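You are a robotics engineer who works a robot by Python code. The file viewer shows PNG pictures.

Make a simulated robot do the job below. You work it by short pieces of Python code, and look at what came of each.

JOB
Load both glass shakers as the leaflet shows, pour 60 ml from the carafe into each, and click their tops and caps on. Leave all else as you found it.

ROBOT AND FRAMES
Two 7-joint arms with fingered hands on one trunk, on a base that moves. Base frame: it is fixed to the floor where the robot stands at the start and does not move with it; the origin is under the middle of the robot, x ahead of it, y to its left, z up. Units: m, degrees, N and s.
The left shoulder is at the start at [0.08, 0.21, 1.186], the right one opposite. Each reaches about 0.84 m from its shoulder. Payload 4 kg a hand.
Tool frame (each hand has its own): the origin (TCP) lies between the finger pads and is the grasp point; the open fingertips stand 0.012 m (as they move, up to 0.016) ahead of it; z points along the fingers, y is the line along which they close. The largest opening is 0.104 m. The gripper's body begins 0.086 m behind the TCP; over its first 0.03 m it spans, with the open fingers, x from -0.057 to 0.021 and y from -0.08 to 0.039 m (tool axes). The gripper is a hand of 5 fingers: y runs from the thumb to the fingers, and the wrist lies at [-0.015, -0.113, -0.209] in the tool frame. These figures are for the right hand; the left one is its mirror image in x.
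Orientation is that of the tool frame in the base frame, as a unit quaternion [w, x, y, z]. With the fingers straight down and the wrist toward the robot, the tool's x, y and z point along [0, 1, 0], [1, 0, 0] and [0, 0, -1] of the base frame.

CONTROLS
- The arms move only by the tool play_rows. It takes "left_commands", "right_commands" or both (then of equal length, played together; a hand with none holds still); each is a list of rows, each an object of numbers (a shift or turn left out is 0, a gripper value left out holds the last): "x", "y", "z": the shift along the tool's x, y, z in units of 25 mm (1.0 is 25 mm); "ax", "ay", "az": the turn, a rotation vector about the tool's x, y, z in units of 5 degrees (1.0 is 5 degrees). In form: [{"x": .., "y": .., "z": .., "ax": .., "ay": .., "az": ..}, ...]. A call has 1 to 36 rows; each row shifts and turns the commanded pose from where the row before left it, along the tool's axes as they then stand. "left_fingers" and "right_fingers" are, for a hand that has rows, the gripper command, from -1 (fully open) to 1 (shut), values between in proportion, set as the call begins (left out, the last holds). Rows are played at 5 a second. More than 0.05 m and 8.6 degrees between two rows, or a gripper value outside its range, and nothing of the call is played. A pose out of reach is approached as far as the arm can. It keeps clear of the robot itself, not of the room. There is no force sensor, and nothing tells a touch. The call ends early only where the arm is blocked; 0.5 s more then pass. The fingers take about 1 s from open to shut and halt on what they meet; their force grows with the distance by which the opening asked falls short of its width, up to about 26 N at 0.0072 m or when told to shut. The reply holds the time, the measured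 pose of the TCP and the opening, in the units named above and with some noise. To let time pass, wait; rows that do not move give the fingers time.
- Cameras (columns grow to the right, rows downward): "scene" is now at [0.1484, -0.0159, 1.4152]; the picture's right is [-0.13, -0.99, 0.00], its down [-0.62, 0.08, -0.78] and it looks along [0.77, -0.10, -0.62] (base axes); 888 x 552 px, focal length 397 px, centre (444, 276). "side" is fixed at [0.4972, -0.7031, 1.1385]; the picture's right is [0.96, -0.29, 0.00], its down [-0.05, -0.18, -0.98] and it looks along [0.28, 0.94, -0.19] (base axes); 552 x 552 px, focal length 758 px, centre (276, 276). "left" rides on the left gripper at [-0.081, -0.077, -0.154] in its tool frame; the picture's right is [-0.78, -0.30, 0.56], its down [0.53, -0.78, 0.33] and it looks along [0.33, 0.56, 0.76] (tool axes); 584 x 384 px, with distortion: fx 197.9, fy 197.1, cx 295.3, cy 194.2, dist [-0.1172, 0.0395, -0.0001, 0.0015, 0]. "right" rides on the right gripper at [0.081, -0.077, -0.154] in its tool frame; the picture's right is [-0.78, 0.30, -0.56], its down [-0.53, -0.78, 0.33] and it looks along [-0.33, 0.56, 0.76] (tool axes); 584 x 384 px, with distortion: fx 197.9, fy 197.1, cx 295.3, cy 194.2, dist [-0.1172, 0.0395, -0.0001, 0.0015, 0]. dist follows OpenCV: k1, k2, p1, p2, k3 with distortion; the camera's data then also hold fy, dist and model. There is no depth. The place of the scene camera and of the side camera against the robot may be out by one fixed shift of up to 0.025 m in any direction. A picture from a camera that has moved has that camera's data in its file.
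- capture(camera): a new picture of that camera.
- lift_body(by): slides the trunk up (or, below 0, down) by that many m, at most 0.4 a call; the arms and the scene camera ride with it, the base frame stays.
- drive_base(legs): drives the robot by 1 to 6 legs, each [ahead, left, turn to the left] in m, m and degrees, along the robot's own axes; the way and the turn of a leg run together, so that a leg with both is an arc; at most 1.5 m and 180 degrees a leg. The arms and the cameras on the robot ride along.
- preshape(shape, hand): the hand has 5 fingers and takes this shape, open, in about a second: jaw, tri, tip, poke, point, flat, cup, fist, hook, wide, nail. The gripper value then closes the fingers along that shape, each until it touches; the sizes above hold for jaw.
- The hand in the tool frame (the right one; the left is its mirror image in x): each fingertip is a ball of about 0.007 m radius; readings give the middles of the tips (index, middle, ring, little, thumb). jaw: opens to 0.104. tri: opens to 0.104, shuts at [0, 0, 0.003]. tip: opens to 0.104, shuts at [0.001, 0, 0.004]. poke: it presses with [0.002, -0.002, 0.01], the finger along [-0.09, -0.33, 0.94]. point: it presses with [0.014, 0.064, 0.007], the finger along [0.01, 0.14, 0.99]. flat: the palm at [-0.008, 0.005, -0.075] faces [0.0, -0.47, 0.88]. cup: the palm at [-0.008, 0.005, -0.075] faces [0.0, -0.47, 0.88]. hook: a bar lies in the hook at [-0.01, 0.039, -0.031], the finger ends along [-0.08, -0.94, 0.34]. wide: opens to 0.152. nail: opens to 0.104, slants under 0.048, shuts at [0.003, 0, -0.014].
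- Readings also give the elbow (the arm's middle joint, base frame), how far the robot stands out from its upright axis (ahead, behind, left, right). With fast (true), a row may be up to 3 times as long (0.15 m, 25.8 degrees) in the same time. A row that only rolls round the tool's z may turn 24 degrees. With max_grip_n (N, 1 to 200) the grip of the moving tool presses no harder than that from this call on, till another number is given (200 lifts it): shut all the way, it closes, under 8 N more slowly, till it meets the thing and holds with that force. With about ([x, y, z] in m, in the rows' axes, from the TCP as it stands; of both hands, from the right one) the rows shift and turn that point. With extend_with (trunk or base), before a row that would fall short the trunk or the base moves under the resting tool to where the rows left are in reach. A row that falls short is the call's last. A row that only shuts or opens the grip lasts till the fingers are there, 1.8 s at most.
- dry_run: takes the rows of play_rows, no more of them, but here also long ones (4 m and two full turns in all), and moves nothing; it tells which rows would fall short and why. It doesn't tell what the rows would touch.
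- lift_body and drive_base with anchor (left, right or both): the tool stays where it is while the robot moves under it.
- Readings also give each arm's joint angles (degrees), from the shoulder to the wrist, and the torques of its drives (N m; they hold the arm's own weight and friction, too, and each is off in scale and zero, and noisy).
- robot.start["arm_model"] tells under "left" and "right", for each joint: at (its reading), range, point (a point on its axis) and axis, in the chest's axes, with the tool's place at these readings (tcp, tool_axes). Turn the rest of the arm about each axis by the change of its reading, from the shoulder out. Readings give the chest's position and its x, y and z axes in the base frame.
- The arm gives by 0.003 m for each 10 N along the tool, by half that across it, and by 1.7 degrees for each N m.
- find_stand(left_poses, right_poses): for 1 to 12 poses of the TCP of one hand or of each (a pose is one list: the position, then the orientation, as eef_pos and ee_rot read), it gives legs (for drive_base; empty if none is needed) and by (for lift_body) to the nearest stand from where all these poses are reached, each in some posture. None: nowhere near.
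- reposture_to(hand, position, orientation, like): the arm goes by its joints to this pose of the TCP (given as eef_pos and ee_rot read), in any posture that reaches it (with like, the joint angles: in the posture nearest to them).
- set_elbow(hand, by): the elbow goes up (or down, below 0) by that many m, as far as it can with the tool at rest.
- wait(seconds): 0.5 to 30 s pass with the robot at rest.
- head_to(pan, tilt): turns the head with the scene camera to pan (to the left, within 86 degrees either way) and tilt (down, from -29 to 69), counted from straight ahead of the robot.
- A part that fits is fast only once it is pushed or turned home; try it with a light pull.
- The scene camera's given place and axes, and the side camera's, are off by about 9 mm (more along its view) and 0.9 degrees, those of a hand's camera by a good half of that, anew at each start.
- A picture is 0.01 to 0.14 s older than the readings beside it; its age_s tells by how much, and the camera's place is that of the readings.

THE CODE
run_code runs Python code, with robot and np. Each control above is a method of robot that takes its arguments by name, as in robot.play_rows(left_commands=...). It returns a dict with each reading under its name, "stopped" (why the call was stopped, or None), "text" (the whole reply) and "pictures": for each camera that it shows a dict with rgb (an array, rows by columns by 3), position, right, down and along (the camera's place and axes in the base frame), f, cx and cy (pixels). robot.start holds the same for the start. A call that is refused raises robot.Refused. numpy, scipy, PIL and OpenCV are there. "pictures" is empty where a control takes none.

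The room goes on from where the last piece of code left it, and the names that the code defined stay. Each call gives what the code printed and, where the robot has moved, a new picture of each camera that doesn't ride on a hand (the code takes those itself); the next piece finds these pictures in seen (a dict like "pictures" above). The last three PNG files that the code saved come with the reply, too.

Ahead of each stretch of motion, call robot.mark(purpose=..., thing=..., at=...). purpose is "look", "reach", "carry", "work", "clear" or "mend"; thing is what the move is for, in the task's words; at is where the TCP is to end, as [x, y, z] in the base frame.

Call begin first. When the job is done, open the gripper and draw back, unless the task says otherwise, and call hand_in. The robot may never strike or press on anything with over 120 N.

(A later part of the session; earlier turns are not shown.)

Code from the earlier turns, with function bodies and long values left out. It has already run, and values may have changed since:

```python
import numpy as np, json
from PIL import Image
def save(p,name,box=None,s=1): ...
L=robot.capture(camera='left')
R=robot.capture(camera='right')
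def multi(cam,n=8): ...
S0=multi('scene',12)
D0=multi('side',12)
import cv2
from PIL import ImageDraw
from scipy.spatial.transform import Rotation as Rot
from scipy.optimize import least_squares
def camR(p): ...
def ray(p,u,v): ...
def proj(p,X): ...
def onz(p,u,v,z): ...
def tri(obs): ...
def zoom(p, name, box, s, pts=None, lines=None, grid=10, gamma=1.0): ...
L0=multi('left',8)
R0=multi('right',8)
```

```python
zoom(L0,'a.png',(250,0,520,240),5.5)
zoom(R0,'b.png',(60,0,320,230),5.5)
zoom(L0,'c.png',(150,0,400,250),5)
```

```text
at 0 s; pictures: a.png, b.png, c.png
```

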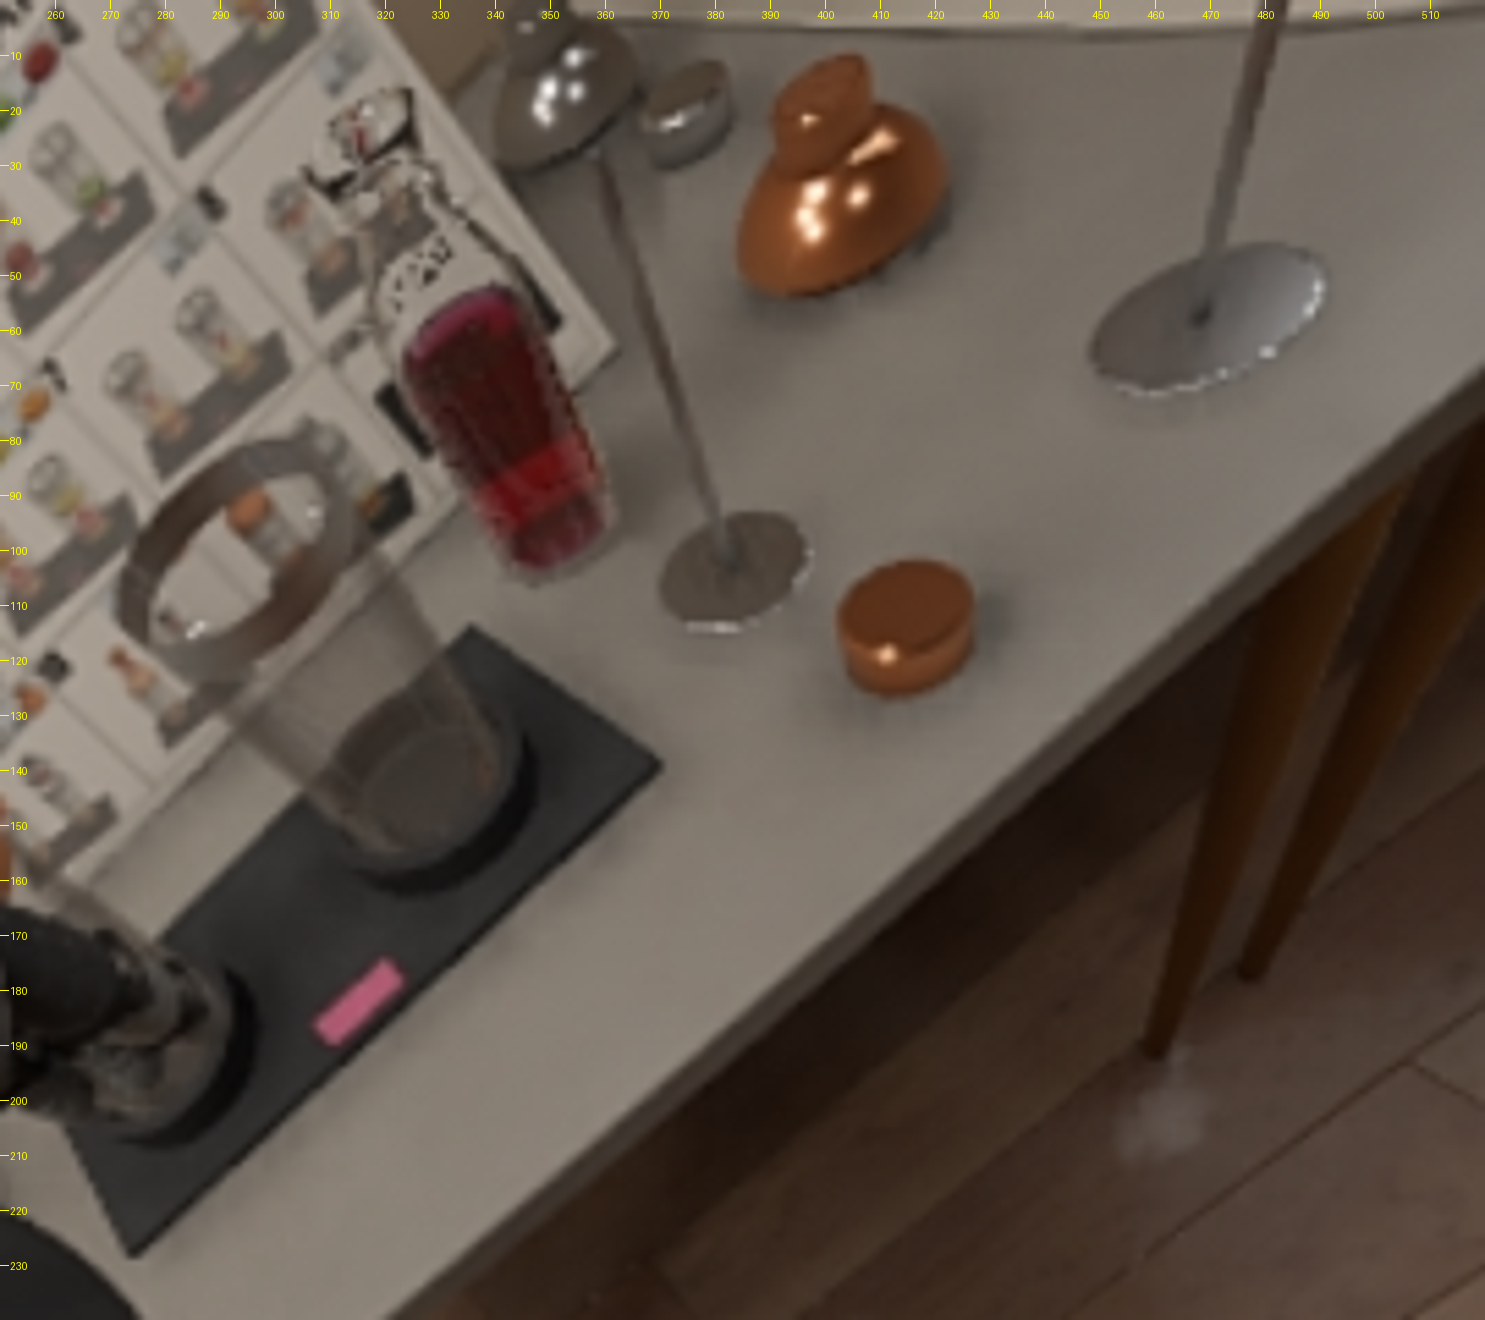

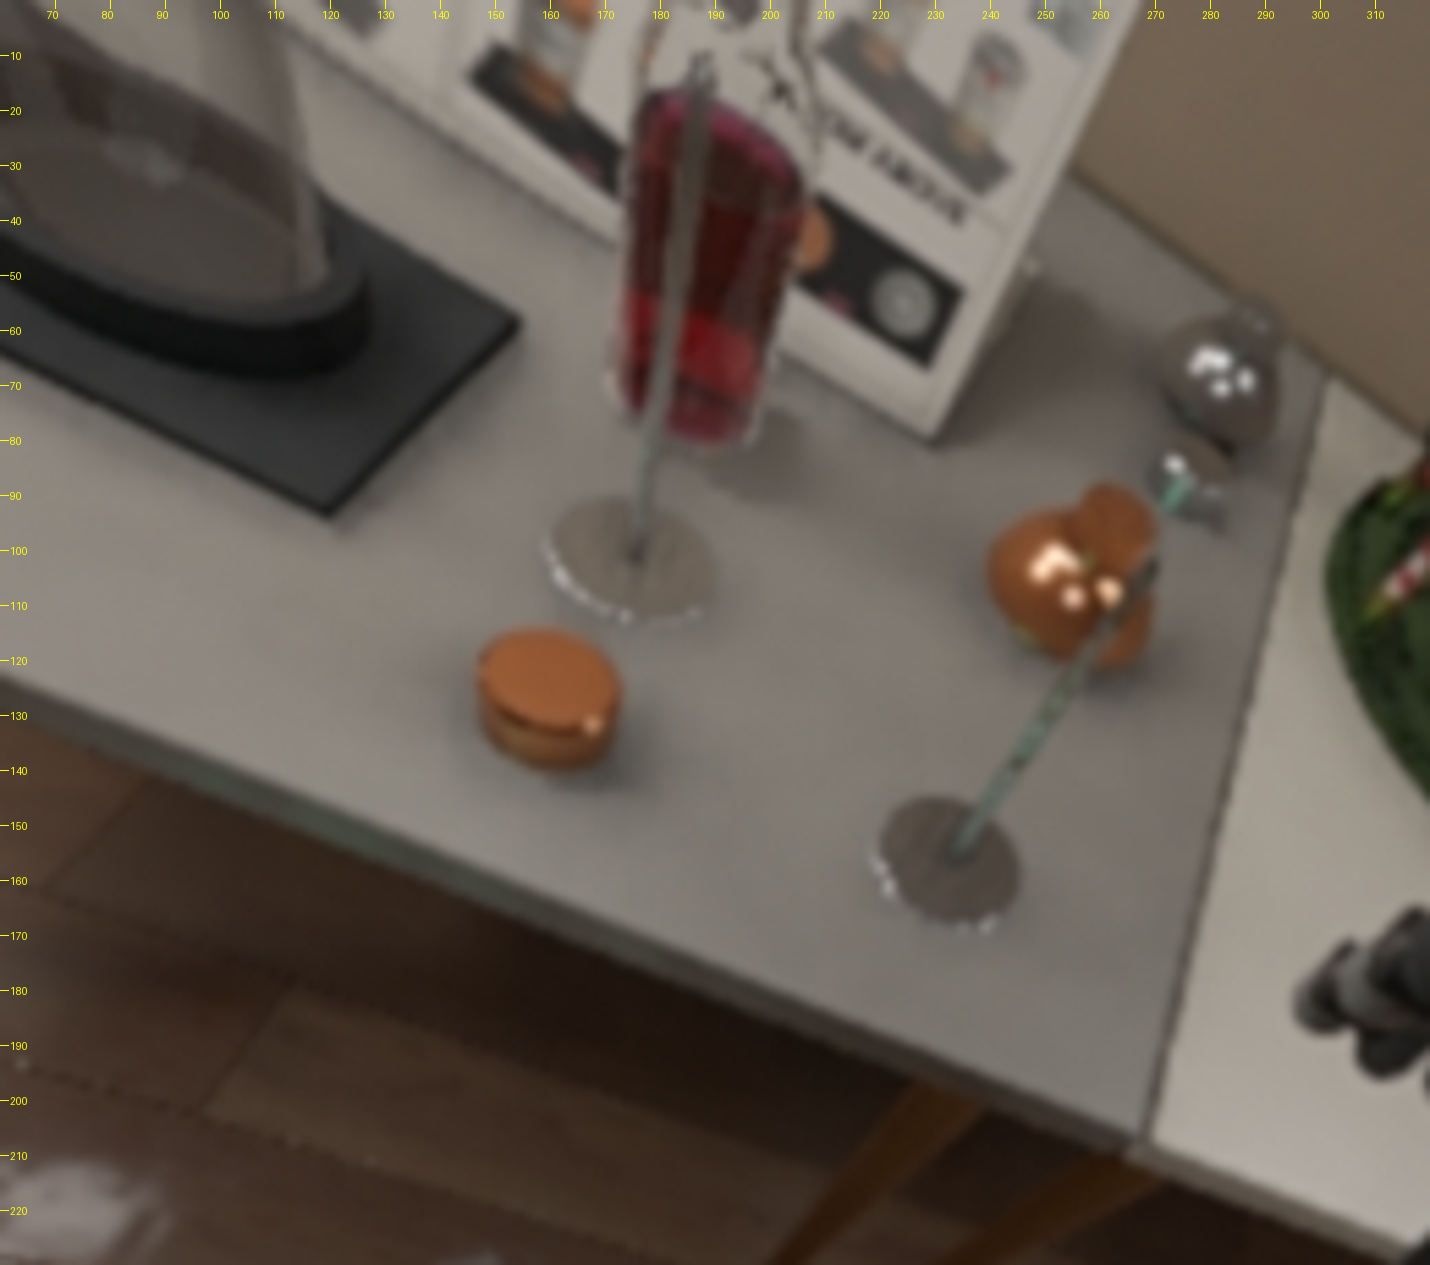

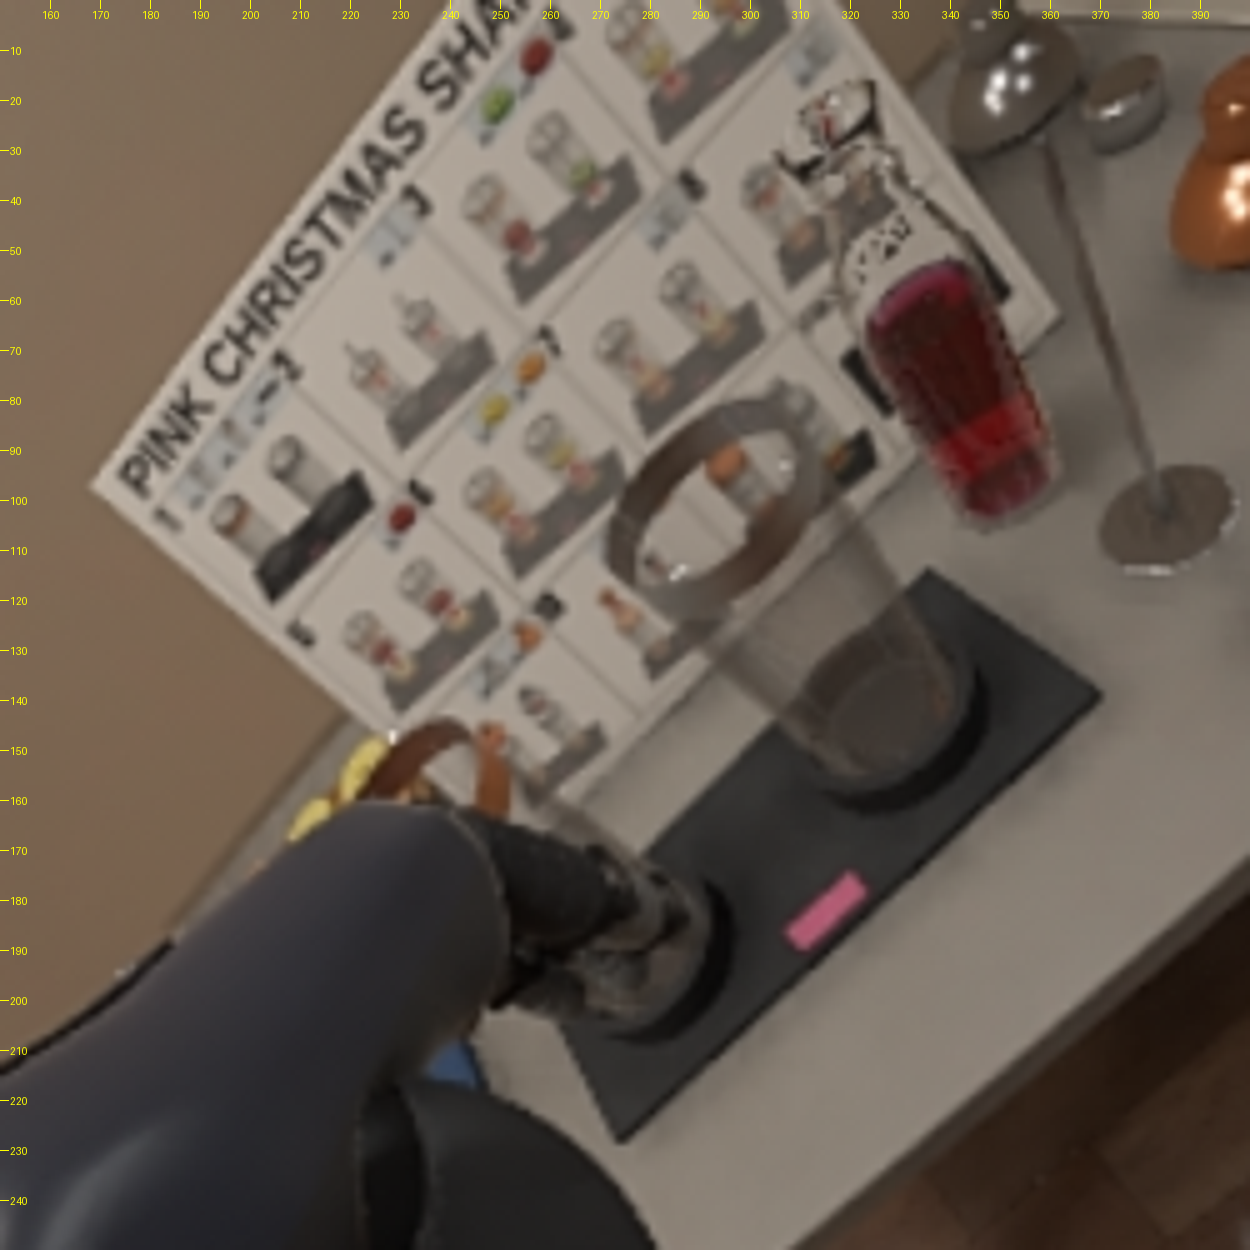

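```python
def Z(box,s): return lambda x,y:(box[0]+x/s,box[1]+y/s)
sA=Z((260,195),5); sB=Z((180,140),6); dA=Z((200,250),4); dB=Z((80,230),5); dC=Z((280,170),4.5)
lA=Z((250,0),5.5); lC=Z((150,0),5); rA=Z((60,0),5.5)
views={'S0':('scene',S0),'D0':('side',D0),'L0':('left',L0),'R0':('right',R0)}
obs={
'Abase':{'S0':sA(682,655),'D0':dA(457,861),'L0':lA(733,568),'R0':rA(634,556)},
'Atip':{'S0':sA(646,305),'D0':dA(463,190)},
'Bbase':{'S0':sA(1083,674),'L0':lA(1202,318),'R0':rA(952,858)},
'Btip':{'S0':sA(1107,328),'D0':dA(572,368)},
'cap':{'S0':sA(748,757),'D0':dA(184,853),'L0':lA(906,606),'R0':rA(549,677)},
'ctop':{'S0':sA(959,326),'D0':dA(1197,781)},
'matFR':{'S0':sA(513,783),'D0':dA(166,780),'L0':lA(664,766),'R0':rA(329,514)},
'matBR':{'S0':sA(464,565),'L0':lA(471,624),'R0':rA(523,320)},
'matFL':{'D0':dB(371,705),'L0':lA(132,1256)},
'leafBR':{'S0':sA(755,403),'D0':dA(1090,838),'L0':lA(619,349),'R0':rA(934,440)},
'leafTL':{'S0':sB(14,188),'D0':dC(408,57),'L0':lC(89,486)},
'pink':{'S0':sA(105,848),'D0':dB(600,836),'L0':lA(358,1002)},
'tabFR':{'S0':sA(1412,754),'R0':rA(1146,1138)},
'i3lime':{'S0':sB(871,197),'D0':dC(906,238),'L0':lC(497,105)},
'i3red':{'S0':sB(947,188),'D0':dC(977,248),'L0':lC(537,55)},
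'i5red':{'S0':sB(421,518),'D0':dC(409,430),'L0':lC(402,517)},
'i6or':{'S0':sB(717,470),'D0':dC(603,481),'L0':lC(531,368)},
'abvsteel':{'S0':sA(665,323),'D0':dA(1071,641),'R0':rA(903,303)},
}
def corr(p,c):
    # c: 6 numbers in camera axes (shift m, rotation vector rad)
    q=dict(p);Rm=camR(p)
    q['position']=np.array(p['position'])+Rm.T@c[:3]
    R2=Rot.from_rotvec(c[3:6]).as_matrix().T@Rm
    q['right'],q['down'],q['along']=R2
    return q
cams=['scene','side','left','right']
sig={'scene':[.012]*3+[.012]*3,'side':[.012]*3+[.012]*3,'left':[.003]*3+[.006]*3,'right':[.003]*3+[.006]*3}
def BA(views,obs,known={},extra=None,verbose=True):
    names=[n for n in obs if n not in known]
    X0=[tri([(views[v][1],*uv) for v,uv in obs[n].items()])[0] for n in names]
    x0=np.r_[np.zeros(24),np.ravel(X0)]
    def f(x,det=False):
        C={c:x[6*i:6*i+6] for i,c in enumerate(cams)}
        V={v:corr(p,C[c]) for v,(c,p) in views.items()}
        P={n:x[24+3*i:27+3*i] for i,n in enumerate(names)};P.update(known)
        r=[];D={}
        for n in obs:
            for v,uv in obs[n].items():
                e=proj(V[v],P[n])[0]-uv;r+=list(e/0.4);D[(n,v)]=e
        for c in cams:r+=list(C[c]/sig[c])
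        if extra:r+=list(extra(P))
        return (C,P,D) if det else np.array(r)
    s=least_squares(f,x0,loss='soft_l1',f_scale=2,x_scale=0.01)
    C,P,D=f(s.x,True)
    if verbose:
        for c in C:print(c,C[c][:3]*1000,np.degrees(C[c][3:]))
        for n in P:print(n,P[n],{v:np.round(D[(n,v)],1).tolist() for v in obs[n]})
    return C,P
def ex(P):
    return np.r_[(P['Atip']-P['Abase'])[:2]/.0005,(P['Btip']-P['Bbase'])[:2]/.0005,(P['Abase'][2]-P['Bbase'][2])/.0005,(P['matFR'][2]-P['matBR'][2])/.0007,(P['matFR'][2]-P['matFL'][2])/.0007]
CAL,P=BA(views,obs,extra=ex)
```

```text
scene [12.6528  5.2094 19.038 ] [-0.2145 -0.0563  0.073 ]
side [-2.0974 -3.2114 -0.3057] [-0.0119 -0.0596  0.2607]
left [-1.186   1.5285 -0.7435] [ 0.033   0.2481 -0.0815]
right [ 0.7995 -0.2806  0.8236] [0.1387 0.0753 0.1471]
Abase [ 0.7415 -0.0092  0.803 ] {'S0': [0.3, -0.2], 'D0': [0.2, -0.4], 'L0': [0.0, 0.5], 'R0': [0.1, 0.2]}
Atip [ 0.7418 -0.0093  0.9804] {'S0': [0.0, 0.4], 'D0': [-0.1, -0.2]}
Bbase [ 0.7077 -0.1704  0.8033] {'S0': [-0.2, 0.0], 'L0': [0.1, 0.2], 'R0': [-0.1, 0.3]}
Btip [ 0.7073 -0.1703  0.9807] {'S0': [-0.0, -0.3], 'D0': [0.1, 0.1]}
cap [ 0.6627 -0.0317  0.8251] {'S0': [-0.1, 0.0], 'D0': [-0.2, 0.2], 'L0': [-0.2, -0.3], 'R0': [0.2, -0.2]}
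ctop [ 0.8701 -0.1434  0.8635] {'S0': [0.0, 0.1], 'D0': [0.0, -0.0]}
matFR [0.6806 0.059  0.8045] {'S0': [-0.0, -0.2], 'D0': [-0.2, -0.0], 'L0': [-0.1, -0.5], 'R0': [-0.1, 0.1]}
matBR [0.8064 0.0835 0.8047] {'S0': [-0.2, -0.0], 'L0': [0.3, 0.4], 'R0': [0.3, -0.1]}
matFL [0.6241 0.3488 0.8049] {'D0': [0.1, 0.2], 'L0': [-0.1, 0.1]}
leafBR [ 0.9017 -0.0498  0.8048] {'S0': [-0.1, -0.2], 'D0': [-0.1, 0.2], 'L0': [0.0, -0.5], 'R0': [-0.3, -0.1]}
leafTL [0.9735 0.3904 1.0637] {'S0': [-0.2, 0.0], 'D0': [0.0, -0.1], 'L0': [0.5, -0.1]}
pink [0.6636 0.2071 0.8105] {'S0': [0.0, 0.1], 'D0': [0.1, -0.1], 'L0': [0.1, 0.3]}
tabFR [ 0.6496 -0.2913  0.8014] {'S0': [0.1, 0.0], 'R0': [-0.0, -0.1]}
i3lime [1.0034 0.1184 1.0301] {'S0': [0.1, 0.1], 'D0': [-0.0, 0.1], 'L0': [-0.2, -0.1]}
i3red [1.0081 0.0911 1.0303] {'S0': [0.3, -0.1], 'D0': [-0.1, 0.1], 'L0': [-0.2, 0.1]}
i5red [0.9284 0.2813 0.9535] {'S0': [0.0, -0.1], 'D0': [-0.0, 0.0], 'L0': [-0.1, 0.0]}
i6or [0.9463 0.182  0.9541] {'S0': [0.0, 0.1], 'D0': [0.0, 0.0], 'L0': [-0.1, -0.1]}
abvsteel [ 0.9172 -0.0111  0.8434] {'S0': [0.1, 0.3], 'D0': [0.1, -0.1], 'R0': [0.0, -0.2]}
at 0 s; pictures: none, as the robot has not moved
```

```python
def cc(p,cam): return corr(p,CAL[cam])
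S=cc(S0,'scene');D=cc(D0,'side');Lc=cc(L0,'left');Rc=cc(R0,'right')
def circ(c,r,n=72):
    t=np.linspace(0,2*np.pi,n+1);return np.c_[c[0]+r*np.cos(t),c[1]+r*np.sin(t),np.full(n+1,c[2])]
def fitcirc(data,x0,fix={}):
    # data: list of (pic, list of uv)
    x0=np.array(x0,float);free=[i for i in range(4) if i not in fix]
    for i in fix:x0[i]=fix[i]
    def f(y):
        x=x0.copy();x[free]=y;r=[]
        for p,uvs in data:
            q=proj(p,circ(x[:3],x[3],720))
            for uv in uvs:
                d=np.linalg.norm(q-uv,axis=1);i=d.argmin();j=(i+1)%720
                t=q[j]-q[i];t/=np.linalg.norm(t);e=np.array(uv)-q[i];r.append(t[0]*e[1]-t[1]*e[0])
        return np.array(r)
    s=least_squares(f,x0[free],x_scale=0.001,diff_step=1e-5);x=x0.copy();x[free]=s.x
    return x,np.round(np.sqrt(np.mean(s.fun**2)),2)
zoom(D,'a.png',(165,240,315,440),7,gamma=0.8)
zoom(S,'b.png',(160,245,370,395),7,gamma=0.8)
zoom(D,'c.png',(90,270,330,380),6,gamma=0.8)
```

```text
at 0 s; pictures: a.png, b.png, c.png
```

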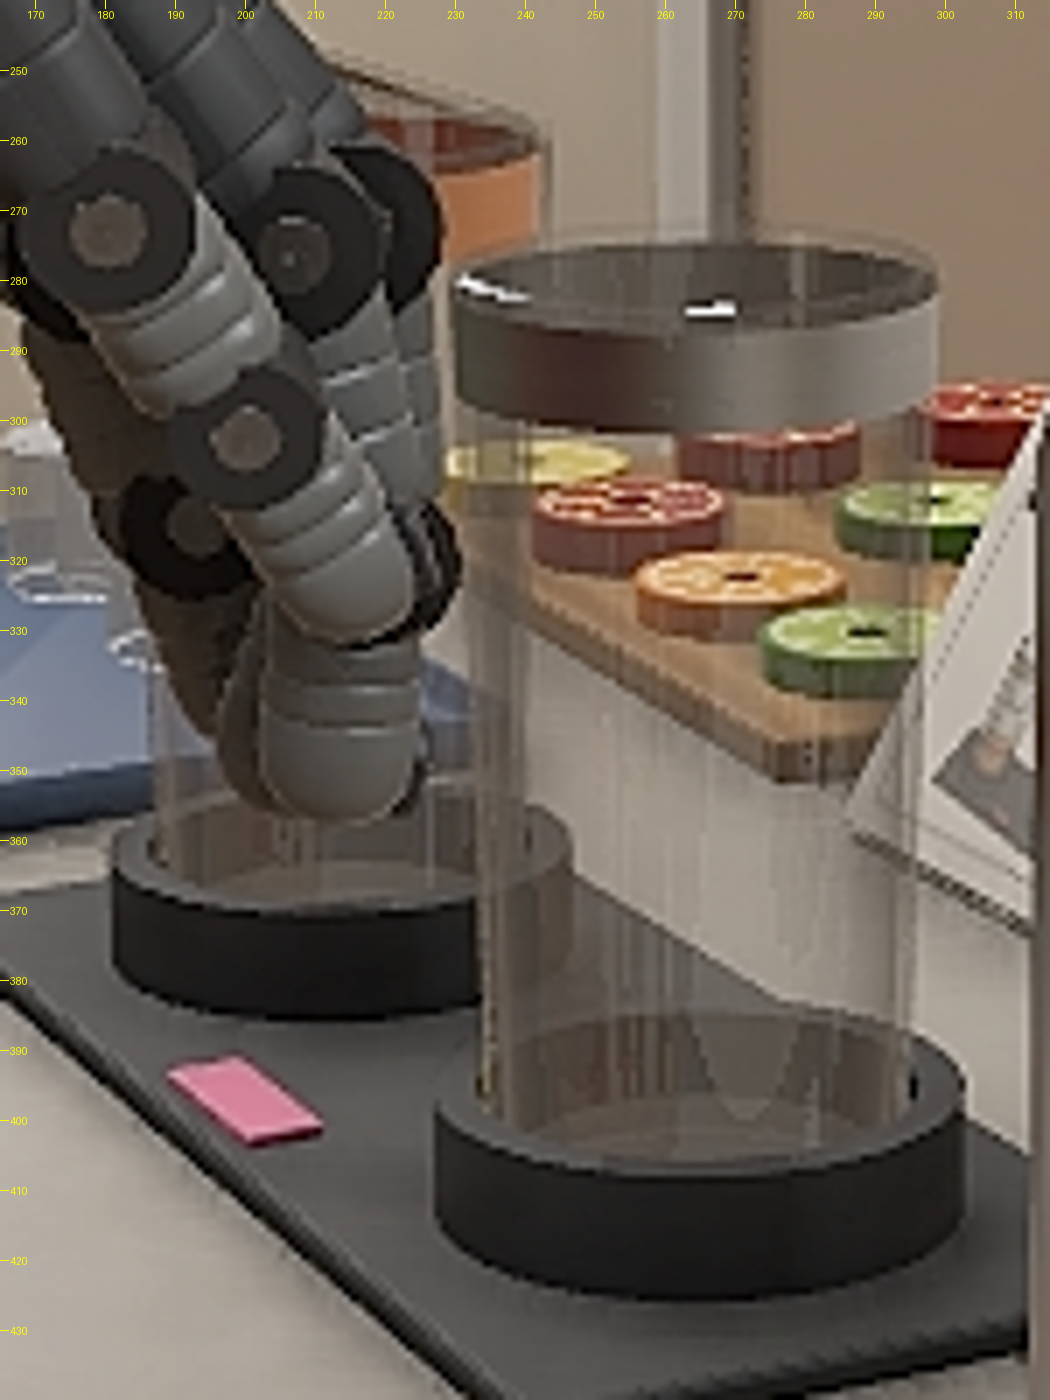

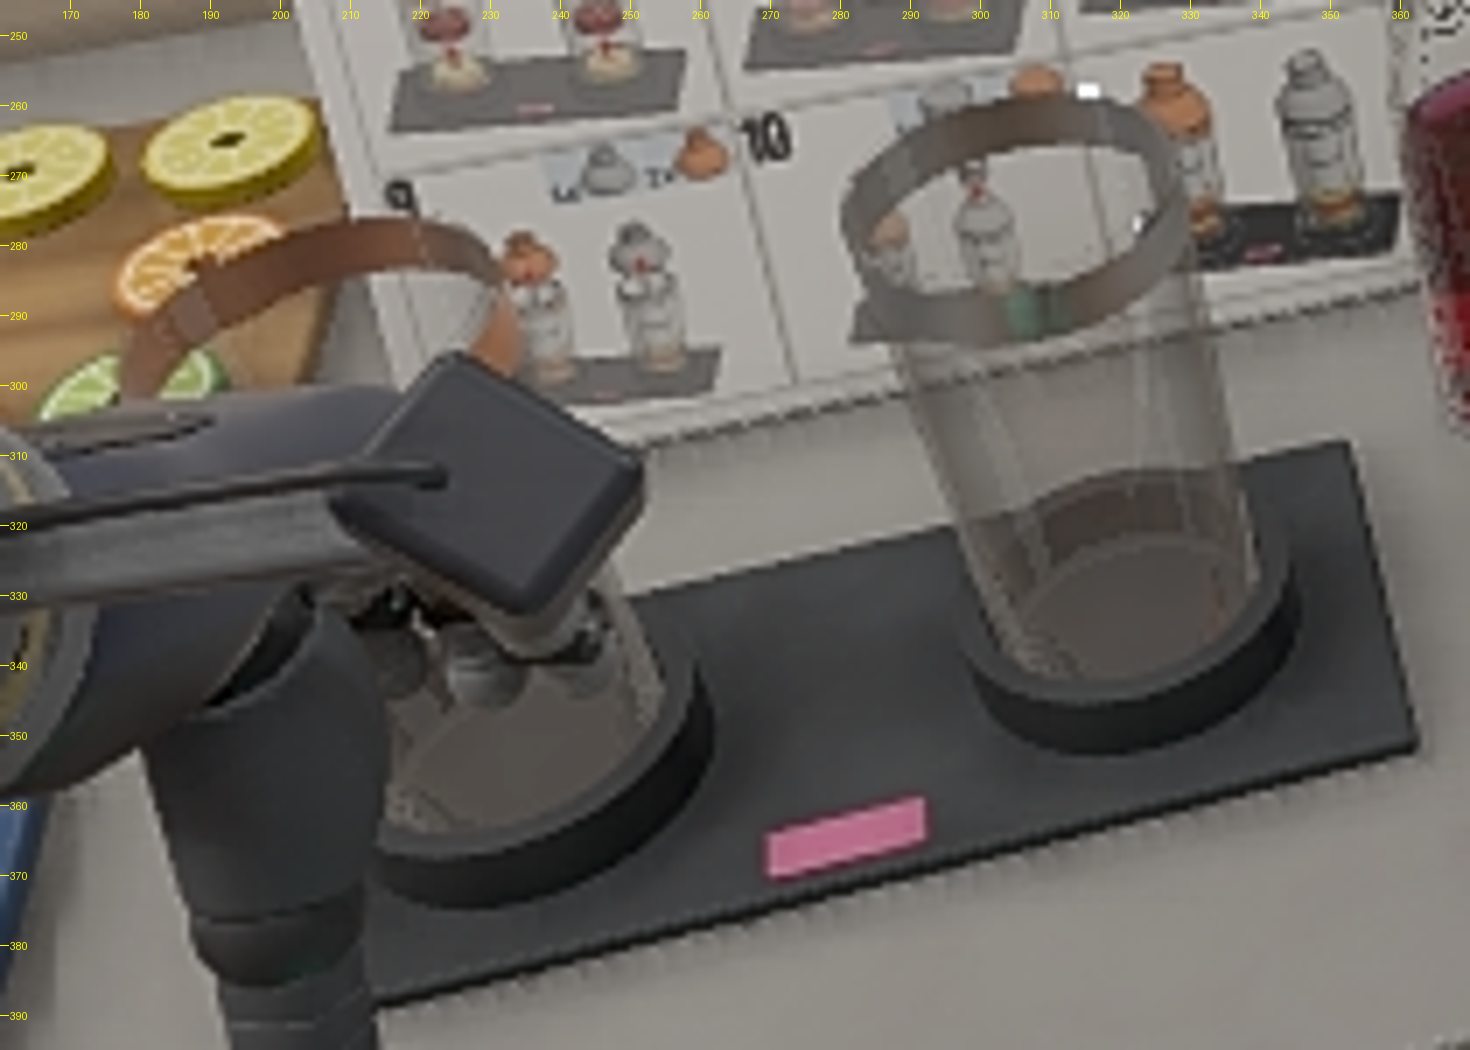

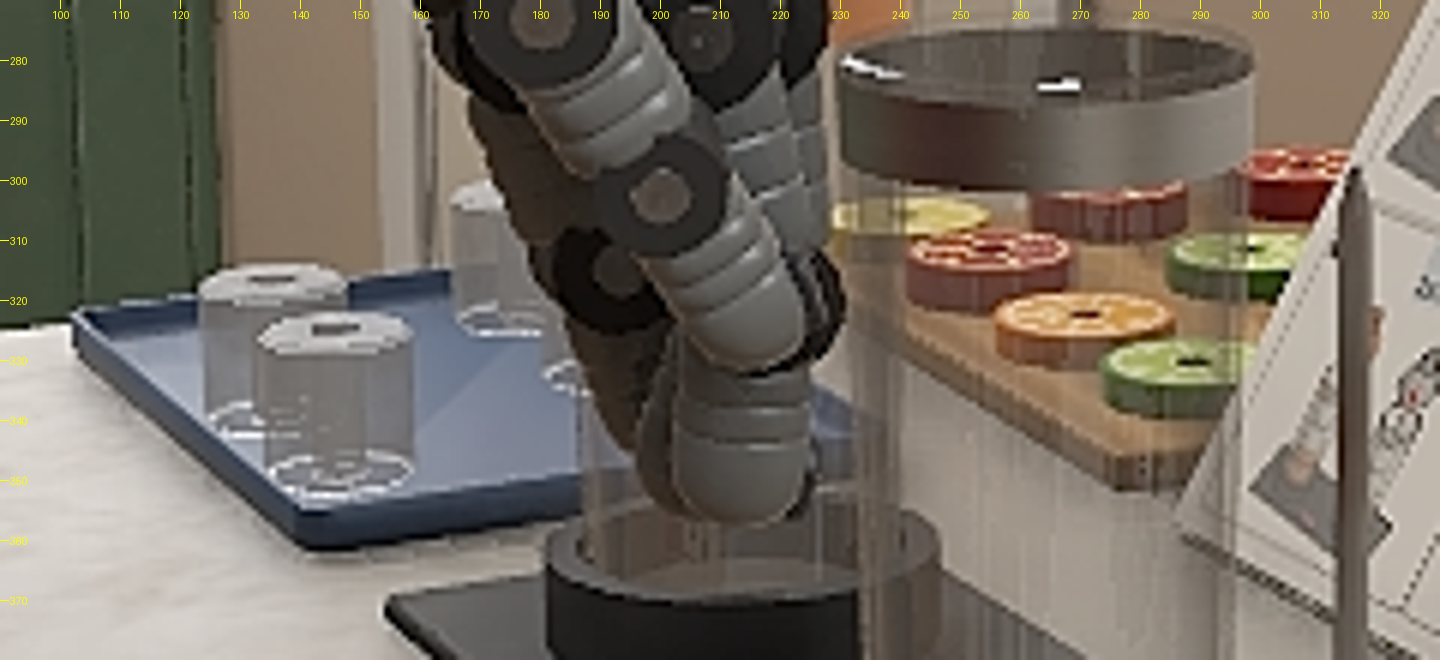

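```python
dz=Z((165,240),7); sz=Z((160,245),7); dq=Z((90,270),6)
# steel band top edge
band=fitcirc([(D,[dz(*q) for q in [(455,290),(520,260),(600,247),(700,243),(800,247),(880,260),(937,285),(880,316),(800,329),(700,333),(600,329),(520,317)]]),
 (S,[sz(*q) for q in [(841,218),(860,175),(900,137),(960,108),(1040,93),(1100,98),(1150,122),(1150,228),(1100,265),(1020,290),(930,296),(870,270)]])],[0.73,0.15,0.97,0.04]);print('band steel',band)
ring=fitcirc([(D,[dz(*q) for q in [(434,1100),(470,1138),(540,1163),(700,1177),(850,1160),(930,1130),(965,1090),(920,1040),(830,1012)]]),
 (S,[sz(*q) for q in [(965,635),(1000,680),(1080,702),(1160,688),(1240,638),(1285,570),(1280,510)]])],[0.73,0.15,0.83,0.045]);print('ring steel top',ring)
ringb=fitcirc([(D,[dz(*q) for q in [(436,1220),(480,1262),(560,1288),(700,1301),(850,1283),(930,1252),(964,1212)]]),
 (S,[sz(*q) for q in [(1000,725),(1050,748),(1110,754),(1190,737),(1260,690),(1297,630)]])],[0.73,0.15,0.81,0.045]);print('ring steel bottom',ringb)
ringc=fitcirc([(D,[dz(*q) for q in [(110,850),(150,885),(230,905),(330,912),(450,906),(570,848),(540,812)]]),
 (S,[sz(*q) for q in [(390,850),(450,860),(520,850),(600,815),(670,755),(695,690)]])],[0.70,0.29,0.83,0.045]);print('ring cu top',ringc)
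bandc=fitcirc([(D,[dz(*q) for q in [(380,117),(450,119),(510,128),(543,148),(500,168),(445,176)]]),
 (S,[sz(*q) for q in [(122,345),(150,305),(210,262),(290,230),(380,216),(450,225),(495,255)]])],[0.70,0.29,0.97,0.04]);print('band cu',bandc)
def size(p,X,px): return px*((X-p['position'])@p['along'])/p['f']
def atxy(p,uv,xy):
    o,d=ray(p,*uv);t=((np.array(xy)-o[:2])@d[:2])/(d[:2]@d[:2]);return o+t*d
print('skewer rod dia',size(D,P['Abase'],5.3),size(D,P['Bbase'],6.8),'disc',size(D,P['Abase'],2*(457-341)/4))
print('cap dia',size(D,P['cap'],(272-96)/4),'ctop neck',size(D,P['ctop'],(1279-1113)/4),'ctop dia',size(D,P['ctop']-[0,0,.05],(1380-996)/4))
# carafe
ct,e=tri([(D,*dA(717,100)),(S,*sA(541,163))]);print('carafe mouth',ct,e,size(D,ct,(795-641)/4),'neck',size(D,ct,(777-654)/4),'body',size(D,ct-[0,0,.1],(817-603)/4))
cl,e=tri([(D,*dA(711,398)),(S,*sA(566,336))]);print('liquid',cl,e)
for v in (130,200,250,300,340,398,770,785): print(v,atxy(D,dA(712,v),ct[:2]))
print('steel top',onz(S,*sA(876,79),P['ctop'][2]),'steel cap',onz(S,*sA(939,234),P['cap'][2]))
sc=Z((0,230),4)
for n,a,b in [('lime1',dz(868,632),sc(717,283)),('limeB',dz(935,500),sc(523,238))]:
    X,e=tri([(D,*a),(S,*b)]);print(n,X,e)
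zs=0.826
for n,a in [('lime',dz(868,632)),('orange',dz(741,577)),('red',dz(632,500)),('lemon',dz(520,460)),('red2',dz(765,422)),('limeB',dz(935,500)),('red3',dz(997,402))]:
    X=onz(D,*a,zs);print(n,X,size(D,X,30))
for n,a in [('lemonR',sc(770,141)),('lemonM',sc(651,158)),('orangeB',sc(520,177)),('orangeR',sc(755,212)),('limeB',sc(523,238))]:
    print(n,onz(S,*a,zs))
for n,a in [('ice1',dq(340,473)),('ice2',dq(275,418)),('ice3',dq(510,320)),('ice4',dq(610,378))]:
    X=onz(D,*a,0.804);print(n,X,size(D,X,26))
X=onz(D,*dq(340,473),0.804);print(atxy(D,dq(335,329),X[:2]))
```

```text
band steel (array([0.7303, 0.1393, 0.9698, 0.0404]), np.float64(0.34))
ring steel top (array([0.7301, 0.138 , 0.8298, 0.0452]), np.float64(0.44))
ring steel bottom (array([0.7303, 0.139 , 0.8084, 0.0458]), np.float64(0.17))
ring cu top (array([0.6995, 0.2935, 0.8301, 0.0456]), np.float64(0.52))
band cu (array([0.7009, 0.2964, 0.9693, 0.0412]), np.float64(0.22))
skewer rod dia 0.005485092221184714 0.0055906588248083745 disc 0.06002553751485159
cap dia 0.042791492712081276 ctop neck 0.03738291674608469 ctop dia 0.08765795988875473
carafe mouth [0.8267 0.0277 0.9914] [0.0001 0.0001] 0.041033752417998046 neck 0.0327737113468426 body 0.0583381601280822
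liquid [0.8264 0.0275 0.9088] [0.0004 0.0004]
130 [0.8256 0.0282 0.9832]
200 [0.826  0.0281 0.9641]
250 [0.8262 0.028  0.9503]
300 [0.8265 0.0278 0.9364]
340 [0.8267 0.0277 0.9253]
398 [0.827  0.0276 0.909 ]
770 [0.829  0.0267 0.8019]
785 [0.8291 0.0267 0.7974]
steel top [ 1.098  -0.1324  0.8635] steel cap [ 1.0019 -0.1533  0.8251]
lime1 [0.8599 0.4509 0.8217] [0.001 0.001]
limeB [0.9165 0.5738 0.8208] [0.0001 0.0001]
lime [0.8536 0.4327 0.826 ] 0.04858200102785953
orange [0.8399 0.4911 0.826 ] 0.050607640451369965
red [0.8356 0.5762 0.826 ] 0.05373093753189079
lemon [0.8192 0.6291 0.826 ] 0.05552262119037162
red2 [0.8939 0.6535 0.826 ] 0.05725788495516618
limeB [0.9094 0.5526 0.826 ] 0.05366949125863775
red3 [0.9624 0.6583 0.826 ] 0.05819092542740309
lemonR [0.9848 0.4643 0.826 ]
lemonM [0.9769 0.5279 0.826 ]
orangeB [0.9682 0.5959 0.826 ]
orangeR [0.9161 0.4493 0.826 ]
limeB [0.9098 0.5684 0.826 ]
ice1 [0.6284 0.4708 0.804 ] 0.04131740526580568
ice2 [0.618  0.5308 0.804 ] 0.043156420110919885
ice3 [0.6976 0.6202 0.804 ] 0.04680576070495655
ice4 [0.7142 0.5449 0.804 ] 0.044532955702871274
[0.6285 0.4707 0.8433]
at 0 s; pictures: none, as the robot has not moved
```

```python
AM=robot.start['arm_model']
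def fk(hand,q,full=False):
    m=AM[hand];T=np.eye(4);pts=[]
    for i in range(7):
        a=np.array(m['axis'][i]);a=a/np.linalg.norm(a);p=np.array(m['point'][i])
        pts.append(T[:3,:3]@p+T[:3,3])
        Rm=Rot.from_rotvec(a*np.radians(q[i]-m['at'][i])).as_matrix()
        M=np.eye(4);M[:3,:3]=Rm;M[:3,3]=p-Rm@p;T=T@M
    pos=T[:3,:3]@np.array(m['tcp'])+T[:3,3];Rt=T[:3,:3]@np.array(m['tool_axes']).T
    return (pos,Rt,pts) if full else (pos,Rt)
def Rz(d): return Rot.from_euler('z',d,degrees=True).as_matrix()
def Rx(d): return Rot.from_euler('x',d,degrees=True).as_matrix()
def Ry(d): return Rot.from_euler('y',d,degrees=True).as_matrix()
RD=np.array([[0,1,0],[1,0,0],[0,0,-1.]]).T
def down(yaw): return Rz(yaw)@RD
def ik(hand,pos,Rt,stand,q0=None,w=0.002):
    # stand: x,y,heading,chest z
    Rb=Rz(stand[2]);pl=Rb.T@(np.array(pos)-[stand[0],stand[1],stand[3]]);Rl=Rb.T@Rt
    rg=np.array(AM[hand]['range']);
    if q0 is None:q0=np.array(AM[hand]['at'])
    q0=np.clip(q0,rg[:,0]+3,rg[:,1]-3)
    def f(q):
        p,Rm=fk(hand,q);return np.r_[(p-pl)*100,Rot.from_matrix(Rm@Rl.T).as_rotvec()*20,(q-q0)*w]
    s=least_squares(f,q0,bounds=(rg[:,0]+2,rg[:,1]-2),x_scale=10,max_nfev=60)
    p,Rm,pts=fk(hand,s.x,True)
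    el=Rb@pts[3]+[stand[0],stand[1],stand[3]]
    return s.x,np.linalg.norm(p-pl)+0.2*np.linalg.norm(Rot.from_matrix(Rm@Rl.T).as_rotvec()),el
TH=11.0
def uv2xy(u,v,z=None):
    p=Rz(TH)[:2,:2]@[u,v];return p if z is None else np.r_[p,z]
def xy2uv(p): return Rz(TH)[:2,:2].T@np.array(p)[:2]
zs=0.821
sl={'limeF':onz(D,*dz(868,632),zs),'orangeF':onz(D,*dz(741,577),zs),'redF':onz(D,*dz(632,500),zs+.002),'lemonF':onz(D,*dz(520,460),zs),'redM':onz(D,*dz(765,422),zs+.002),'redB':onz(D,*dz(997,402),zs+.002),
'lemonR':onz(S,*sc(770,141),zs),'lemonM':onz(S,*sc(651,158),zs),'orangeB':onz(S,*sc(520,177),zs),'orangeR':onz(S,*sc(755,212),zs),'limeB':onz(S,*sc(523,238),zs)}
for n in sl:print(n,sl[n],xy2uv(sl[n]))
# base front, table legs
for uv in [(455,316),(530,298)]: print('base',[onz(Lc,*uv,z) for z in (0.15,0.25,0.35)])
print('legs',xy2uv(onz(S,484,501,0)),xy2uv(onz(S,513,491,0)),xy2uv(onz(Lc,333,291,0)), 'left corner',xy2uv(onz(Lc,206,330,.801)))
for hand in ('left','right'):
    pts=np.array(AM[hand]['point']);print(np.linalg.norm(pts[3]-pts[1]),np.linalg.norm(pts[5]-pts[3]))
```

```text
limeF [0.8592 0.4506 0.821 ] [0.9294 0.2784]
orangeF [0.8454 0.51   0.821 ] [0.9272 0.3393]
redF [0.8389 0.5883 0.823 ] [0.9357 0.4175]
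lemonF [0.8243 0.6502 0.821 ] [0.9333 0.481 ]
redM [0.8977 0.6664 0.823 ] [1.0084 0.4829]
redB [0.9668 0.6712 0.823 ] [1.0771 0.4744]
lemonR [0.992  0.4686 0.821 ] [1.0632 0.2707]
lemonM [0.984  0.5328 0.821 ] [1.0676 0.3352]
orangeB [0.9752 0.6013 0.821 ] [1.0721 0.4042]
orangeR [0.9227 0.4534 0.821 ] [0.9923 0.269 ]
limeB [0.9164 0.5737 0.821 ] [1.009  0.3883]
base [array([0.2549, 0.1162, 0.15  ]), array([0.2704, 0.1155, 0.25  ]), array([0.286 , 0.1149, 0.35  ])]
base [array([ 0.2492, -0.1086,  0.15  ]), array([ 0.2653, -0.087 ,  0.25  ]), array([ 0.2815, -0.0654,  0.35  ])]
legs [ 0.6315 -0.36  ] [ 0.6292 -0.4646] [0.634  0.5004] left corner [0.5879 0.5466]
0.3006426616433536 0.3006615871706926
0.30064274479854 0.300666559497394
at 0 s; pictures: none, as the robot has not moved
```

```python
r=robot.capture(camera='left');print(r.keys())
for i in range(4):
    p=robot.capture(camera='left')['pictures']['left'];print(p['position'],p['along'])
def stand(u,v,z,h=TH): return [*uv2xy(u,v),h,z]
def test(hand,lst,st):
    q=None
    for n,(u,v,z,yaw) in lst:
        q,e,el=ik(hand,uv2xy(u,v,z),down(TH+yaw),st,q)
        print('  %-9s err %.4f'%(n,e),np.round(q),'elbow',np.round(xy2uv(el),2),round(el[2],2))
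Rl=[('A',(.726,-.15,.97,20)),('Aup',(.726,-.15,1.16,20)),('cuup',(.743,.157,1.16,30)),('cu',(.743,.157,.98,30)),('B',(.662,-.302,.97,10)),('Bup',(.662,-.302,1.16,10)),('stup',(.743,0,1.16,20)),('st',(.743,0,.98,20))]
Ll=[('redF',(.936,.417,.827,-45)),('cu',(.743,.157,1.03,-45)),('limeF',(.929,.278,.827,-45)),('st',(.743,0,1.03,-45)),('lemonR',(1.063,.271,.827,-45)),('lemonM',(1.067,.335,.827,-45)),('lemonF',(.933,.481,.827,-45)),('redM',(1.008,.483,.827,-45)),('redB',(1.077,.474,.827,-45)),('redB45',(1.077,.474,.827,45)),('redB0',(1.077,.474,.827,10)),('ice1',(.707,.342,.84,-20)),('ice2',(.707,.403,.84,-20))]
for st in [(.2,.08,1.3),(.36,.12,1.27)]:
    print(st);test('right',Rl,stand(*st))
for st in [(.36,.12,1.22),(.38,.16,1.22),(.40,.16,1.25)]:
    print(st);test('left',Ll,stand(*st))
```

```text
dict_keys(['stopped', 'text', 'taken', 'pictures'])
[0.4137 0.1082 1.1613] [ 0.5554  0.3353 -0.761 ]
[0.4137 0.1082 1.1613] [ 0.5554  0.3353 -0.761 ]
[0.4137 0.1082 1.1613] [ 0.5554  0.3353 -0.761 ]
[0.4137 0.1082 1.1613] [ 0.5554  0.3353 -0.761 ]
(0.2, 0.08, 1.3)
  A         err 0.0000 [  8.  24.   4.  95.  17. -87. -29.] elbow [ 0.38 -0.14] 1.02
  Aup       err 0.0000 [  21.   52.  -12.   98.   30. -113.  -10.] elbow [ 0.49 -0.21] 1.1
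  cuup      err 0.0000 [-15.  62. -24.  79.  19. -99.  13.] elbow [ 0.53 -0.07] 1.15
  cu        err 0.0000 [-12.  40. -29.  76.  12. -75.  12.] elbow [ 0.46 -0.1 ] 1.06
  B         err 0.0000 [ 37.  22.  -1.  97.  26. -92. -39.] elbow [ 0.35 -0.19] 1.01
  Bup       err 0.0000 [  52.   53.  -20.  101.   46. -113.  -13.] elbow [ 0.41 -0.31] 1.1
  stup      err 0.0000 [  13.   59.  -34.   94.   32. -104.   17.] elbow [ 0.52 -0.2 ] 1.13
  st        err 0.0000 [ 19.  34. -43.  92.  19. -79.   9.] elbow [ 0.42 -0.19] 1.04
(0.36, 0.12, 1.27)
  A         err 0.0000 [  18.    4.   14.  126.   28. -104.  -39.] elbow [ 0.44 -0.09] 0.97
  Aup       err 0.0000 [  67.   62.  -37.  125.   76. -113.   14.] elbow [ 0.53 -0.33] 1.11
  cuup      err 0.0000 [   8.   77.  -56.  113.   53. -109.   54.] elbow [ 0.72 -0.14] 1.19
  cu        err 0.0000 [ 22.  56. -88. 115.  28. -84.  55.] elbow [ 0.66 -0.2 ] 1.1
  B         err 0.0005 [ 105.  114. -133.  115.  150.  -10.  -62.] elbow [ 0.35 -0.35] 1.4
  Bup       err 0.0900 [105. 122. -92. 101. 134. -61. -23.] elbow [ 0.35 -0.33] 1.43
  stup      err 0.0000 [ 63. 122. -75. 127.  93. -58.  57.] elbow [ 0.53 -0.33] 1.43
  st        err 0.0000 [  54.   86. -112.  129.   37.  -60.   72.] elbow [ 0.6  -0.34] 1.26
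(0.36, 0.12, 1.22)
  redF      err 0.0000 [ 11.  40.  21.  60.  22. -87. -73.] elbow [0.61 0.36] 0.98
  cu        err 0.0001 [   9.   37.  -32.  123.   34. -113.    5.] elbow [0.6  0.37] 0.97
  limeF     err 0.0000 [ 23.  33. -28.  72.  39. -73. -42.] elbow [0.57 0.4 ] 0.96
  st        err 0.0000 [ -19.   47.  -34.  104.   21. -105.   20.] elbow [0.64 0.27] 1.0
  lemonR    err 0.0001 [  6.  63. -14.  17.  44. -57. -58.] elbow [0.69 0.36] 1.07
  lemonM    err 0.0000 [ 10.  69. -12.   5.  47. -56. -70.] elbow [0.71 0.38] 1.1
  lemonF    err 0.0000 [ 35.  44. -11.  51.  43. -83. -72.] elbow [0.6  0.44] 0.99
  redM      err 0.0000 [ 27.  63.  -9.  17.  45. -70. -79.] elbow [0.67 0.45] 1.07
  redB      err 0.0438 [ 22.  70.  -9.   4.  47. -57. -82.] elbow [0.69 0.44] 1.1
  redB45    err 0.0000 [ 12.  63. -27.  20.  -5. -55.  53.] elbow [0.69 0.39] 1.07
  redB0     err 0.0000 [ 20.  59. -22.  27.  19. -47.  -0.] elbow [0.67 0.42] 1.05
  ice1      err 0.0000 [ 23. -15.  -2. 123.  23. -80. -40.] elbow [0.35 0.29] 0.94
  ice2      err 0.0000 [ 30.  -9.   6. 119.  31. -88. -51.] elbow [0.38 0.3 ] 0.93
(0.38, 0.16, 1.22)
  redF      err 0.0000 [  6.  33.  21.  70.  23. -88. -68.] elbow [0.61 0.38] 0.96
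  cu        err 0.0001 [   2.   39.  -36.  123.   30. -113.   13.] elbow [0.63 0.39] 0.98
  limeF     err 0.0000 [ 20.  29. -30.  78.  36. -72. -36.] elbow [0.58 0.42] 0.95
  st        err 0.0000 [ -26.   49.  -35.  100.   18. -104.   25.] elbow [0.66 0.29] 1.01
  lemonR    err 0.0001 [  4.  56. -17.  31.  41. -59. -48.] elbow [0.69 0.39] 1.04
  lemonM    err 0.0000 [ 10.  58. -16.  27.  44. -61. -57.] elbow [0.7  0.42] 1.05
  lemonF    err 0.0000 [ 34.  37. -13.  63.  41. -84. -66.] elbow [0.59 0.46] 0.97
  redM      err 0.0000 [ 27.  52. -12.  38.  43. -75. -70.] elbow [0.65 0.48] 1.02
  redB      err 0.0134 [ 20.  70.  -9.   4.  47. -60. -79.] elbow [0.72 0.47] 1.1
  redB45    err 0.0000 [  9.  54. -19.  34. -14. -63.  54.] elbow [0.69 0.41] 1.03
  redB0     err 0.0000 [ 18.  50. -19.  41.  11. -53.   5.] elbow [0.66 0.44] 1.02
  ice1      err 0.0000 [ 13. -23.  -2. 128.  18. -73. -31.] elbow [0.33 0.34] 0.95
  ice2      err 0.0000 [ 18. -18.   9. 125.  29. -81. -44.] elbow [0.35 0.33] 0.94
(0.4, 0.16, 1.25)
  redF      err 0.0000 [  6.  28.  21.  71.  25. -85. -70.] elbow [0.6  0.38] 0.98
  cu        err 0.0001 [ -17.   25.  -17.  127.   14. -113.   -0.] elbow [0.58 0.34] 0.97
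  limeF     err 0.0000 [  3.  21.  -5.  79.  27. -73. -45.] elbow [0.57 0.38] 0.96
  st        err 0.0000 [ -41.   38.  -18.  103.    3. -103.   16.] elbow [0.61 0.26] 1.0
  lemonR    err 0.0000 [ -1.  50.  -0.  36.  29. -60. -53.] elbow [0.69 0.37] 1.04
  lemonM    err 0.0000 [  6.  52.   1.  32.  31. -63. -61.] elbow [0.7  0.39] 1.05
  lemonF    err 0.0000 [ 24.  32.   6.  65.  32. -86. -74.] elbow [0.61 0.43] 0.98
  redM      err 0.0000 [ 22.  46.   5.  41.  32. -76. -76.] elbow [0.67 0.44] 1.03
  redB      err 0.0059 [ 20.  67.   6.   4.  33. -59. -82.] elbow [0.73 0.46] 1.12
  redB45    err 0.0000 [  4.  48.  -1.  38. -27. -60.  50.] elbow [0.69 0.39] 1.04
  redB0     err 0.0000 [ 12.  44.  -2.  45.   2. -52.  -1.] elbow [0.67 0.41] 1.02
  ice1      err 0.0000 [  3. -30.   5. 125.  20. -63. -30.] elbow [0.31 0.36] 1.0
  ice2      err 0.0000 [  5. -26.  19. 122.  33. -70. -44.] elbow [0.33 0.35] 0.99
at 0 s; pictures: none, as the robot has not moved
```

```python
from scipy.spatial.transform import Slerp
ST={}; CMD={}; LOG=[]
def q2R(q): return Rot.from_quat([q[1],q[2],q[3],q[0]]).as_matrix()
def R2q(Rm):
    q=Rot.from_matrix(Rm).as_quat();return [float(q[3]),float(q[0]),float(q[1]),float(q[2])]
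def meas(h): return np.array(ST[h+'_eef_pos']),q2R(ST[h+'_ee_rot'])
def upd(r,reset=False):
    ST.update({k:v for k,v in r.items() if k not in('pictures',)});LOG.append(dict(ST))
    if reset:
        for h in('left','right'):CMD[h]=meas(h)
    if r['stopped']:print('STOPPED',r['stopped'])
    return r
def show(hs=('left','right')):
    for h in hs:
        p,Rm=meas(h);c=CMD[h]
        print(h,'pos',p,'uv',xy2uv(p),'err mm',np.round((p-c[0])*1000,1),'deg',np.round(np.degrees(Rot.from_matrix(Rm@c[1].T).as_rotvec()),2),'w',ST[h+'_grip_width'],'\n   q',ST[h+'_joint angles'],'elbow',np.round(xy2uv(ST[h+'_elbow']),3),ST[h+'_elbow'][2])
    print('t',ST['clock'],'base',ST['robot x, y, heading'],'chest',ST['chest position'])
upd(robot.start,True)
robot.mark(purpose='reach',thing='skewers',at=[0.7415,-0.009,1.1])
upd(robot.lift_body(by=0.11),True)
tgt=uv2xy(0.2,0.08)-np.array(ST['robot x, y, heading'][:2]);leg=Rz(-5.5)[:2,:2]@tgt
upd(robot.drive_base(legs=[[float(leg[0]),float(leg[1]),11.0]]),True)
r=upd(robot.head_to(pan=3,tilt=58),True)
show();print(r['text'])
```

```text
left pos [0.6221 0.3985 1.1165] uv [0.6867 0.2725] err mm [0. 0. 0.] deg [0. 0. 0.] w 0.1039 
   q [-10.4, 40.3, 11.3, 113.4, -7.6, -115.6, -6.3] elbow [0.452 0.255] 1.055
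right pos [ 0.7478 -0.0339  1.1278] uv [ 0.7276 -0.176 ] err mm [0. 0. 0.] deg [0. 0. 0.] w 0.1037 
   q [7.8, 45.4, 3.9, 103.9, 4.5, -112.7, -8.3] elbow [ 0.478 -0.155] 1.0699
t 5.5 base [0.181, 0.1147, 11.3] chest [0.1837, 0.1136, 1.2947]
clock: 5.5
left_eef_pos: [0.6221, 0.3985, 1.1165]
left_ee_rot: [0.0, 0.633, 0.774, -0.001]
left_grip_width: 0.1039
left_shape: jaw
left_fingertips: [[-0.007, 0.0576, 0.0032], [0.0114, 0.0594, 0.0039], [0.0282, 0.0599, 0.0], [0.0431, 0.0565, -0.0193], [-0.0008, -0.0592, 0.0017]]
left_joint angles: [-10.4, 40.3, 11.3, 113.4, -7.6, -115.6, -6.3]
left_joint torques: [-0.11, 10.59, -0.45, 3.21, 0.07, 0.91, 0.07]
left_elbow: [0.3952, 0.337, 1.055]
right_eef_pos: [0.7478, -0.0339, 1.1278]
right_ee_rot: [-0.001, 0.632, 0.775, 0.0]
right_grip_width: 0.1037
right_shape: jaw
right_fingertips: [[0.0067, 0.0577, 0.0032], [-0.0109, 0.0594, 0.0038], [-0.0281, 0.0589, 0.0003], [-0.0431, 0.0565, -0.019], [-0.0007, -0.059, 0.0024]]
right_joint angles: [7.8, 45.4, 3.9, 103.9, 4.5, -112.7, -8.3]
right_joint torques: [0.29, 12.61, -0.32, 4.26, 0.21, 0.76, 0.04]
right_elbow: [0.4988, -0.0611, 1.0699]
trunk travel left (down, up): [-0.67, 0.17]
robot x, y, heading: [0.181, 0.1147, 11.3]
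stands out: [0.603, 0.27, 0.285, 0.321]
chest position: [0.1837, 0.1136, 1.2947]
chest axes: [[0.9798, 0.2001, -0.0028], [-0.2001, 0.9798, 0.0003], [0.0027, 0.0003, 1.0]]
head pan, tilt: [3.0, 57.9]
at 5 s; pictures: scene, side
```

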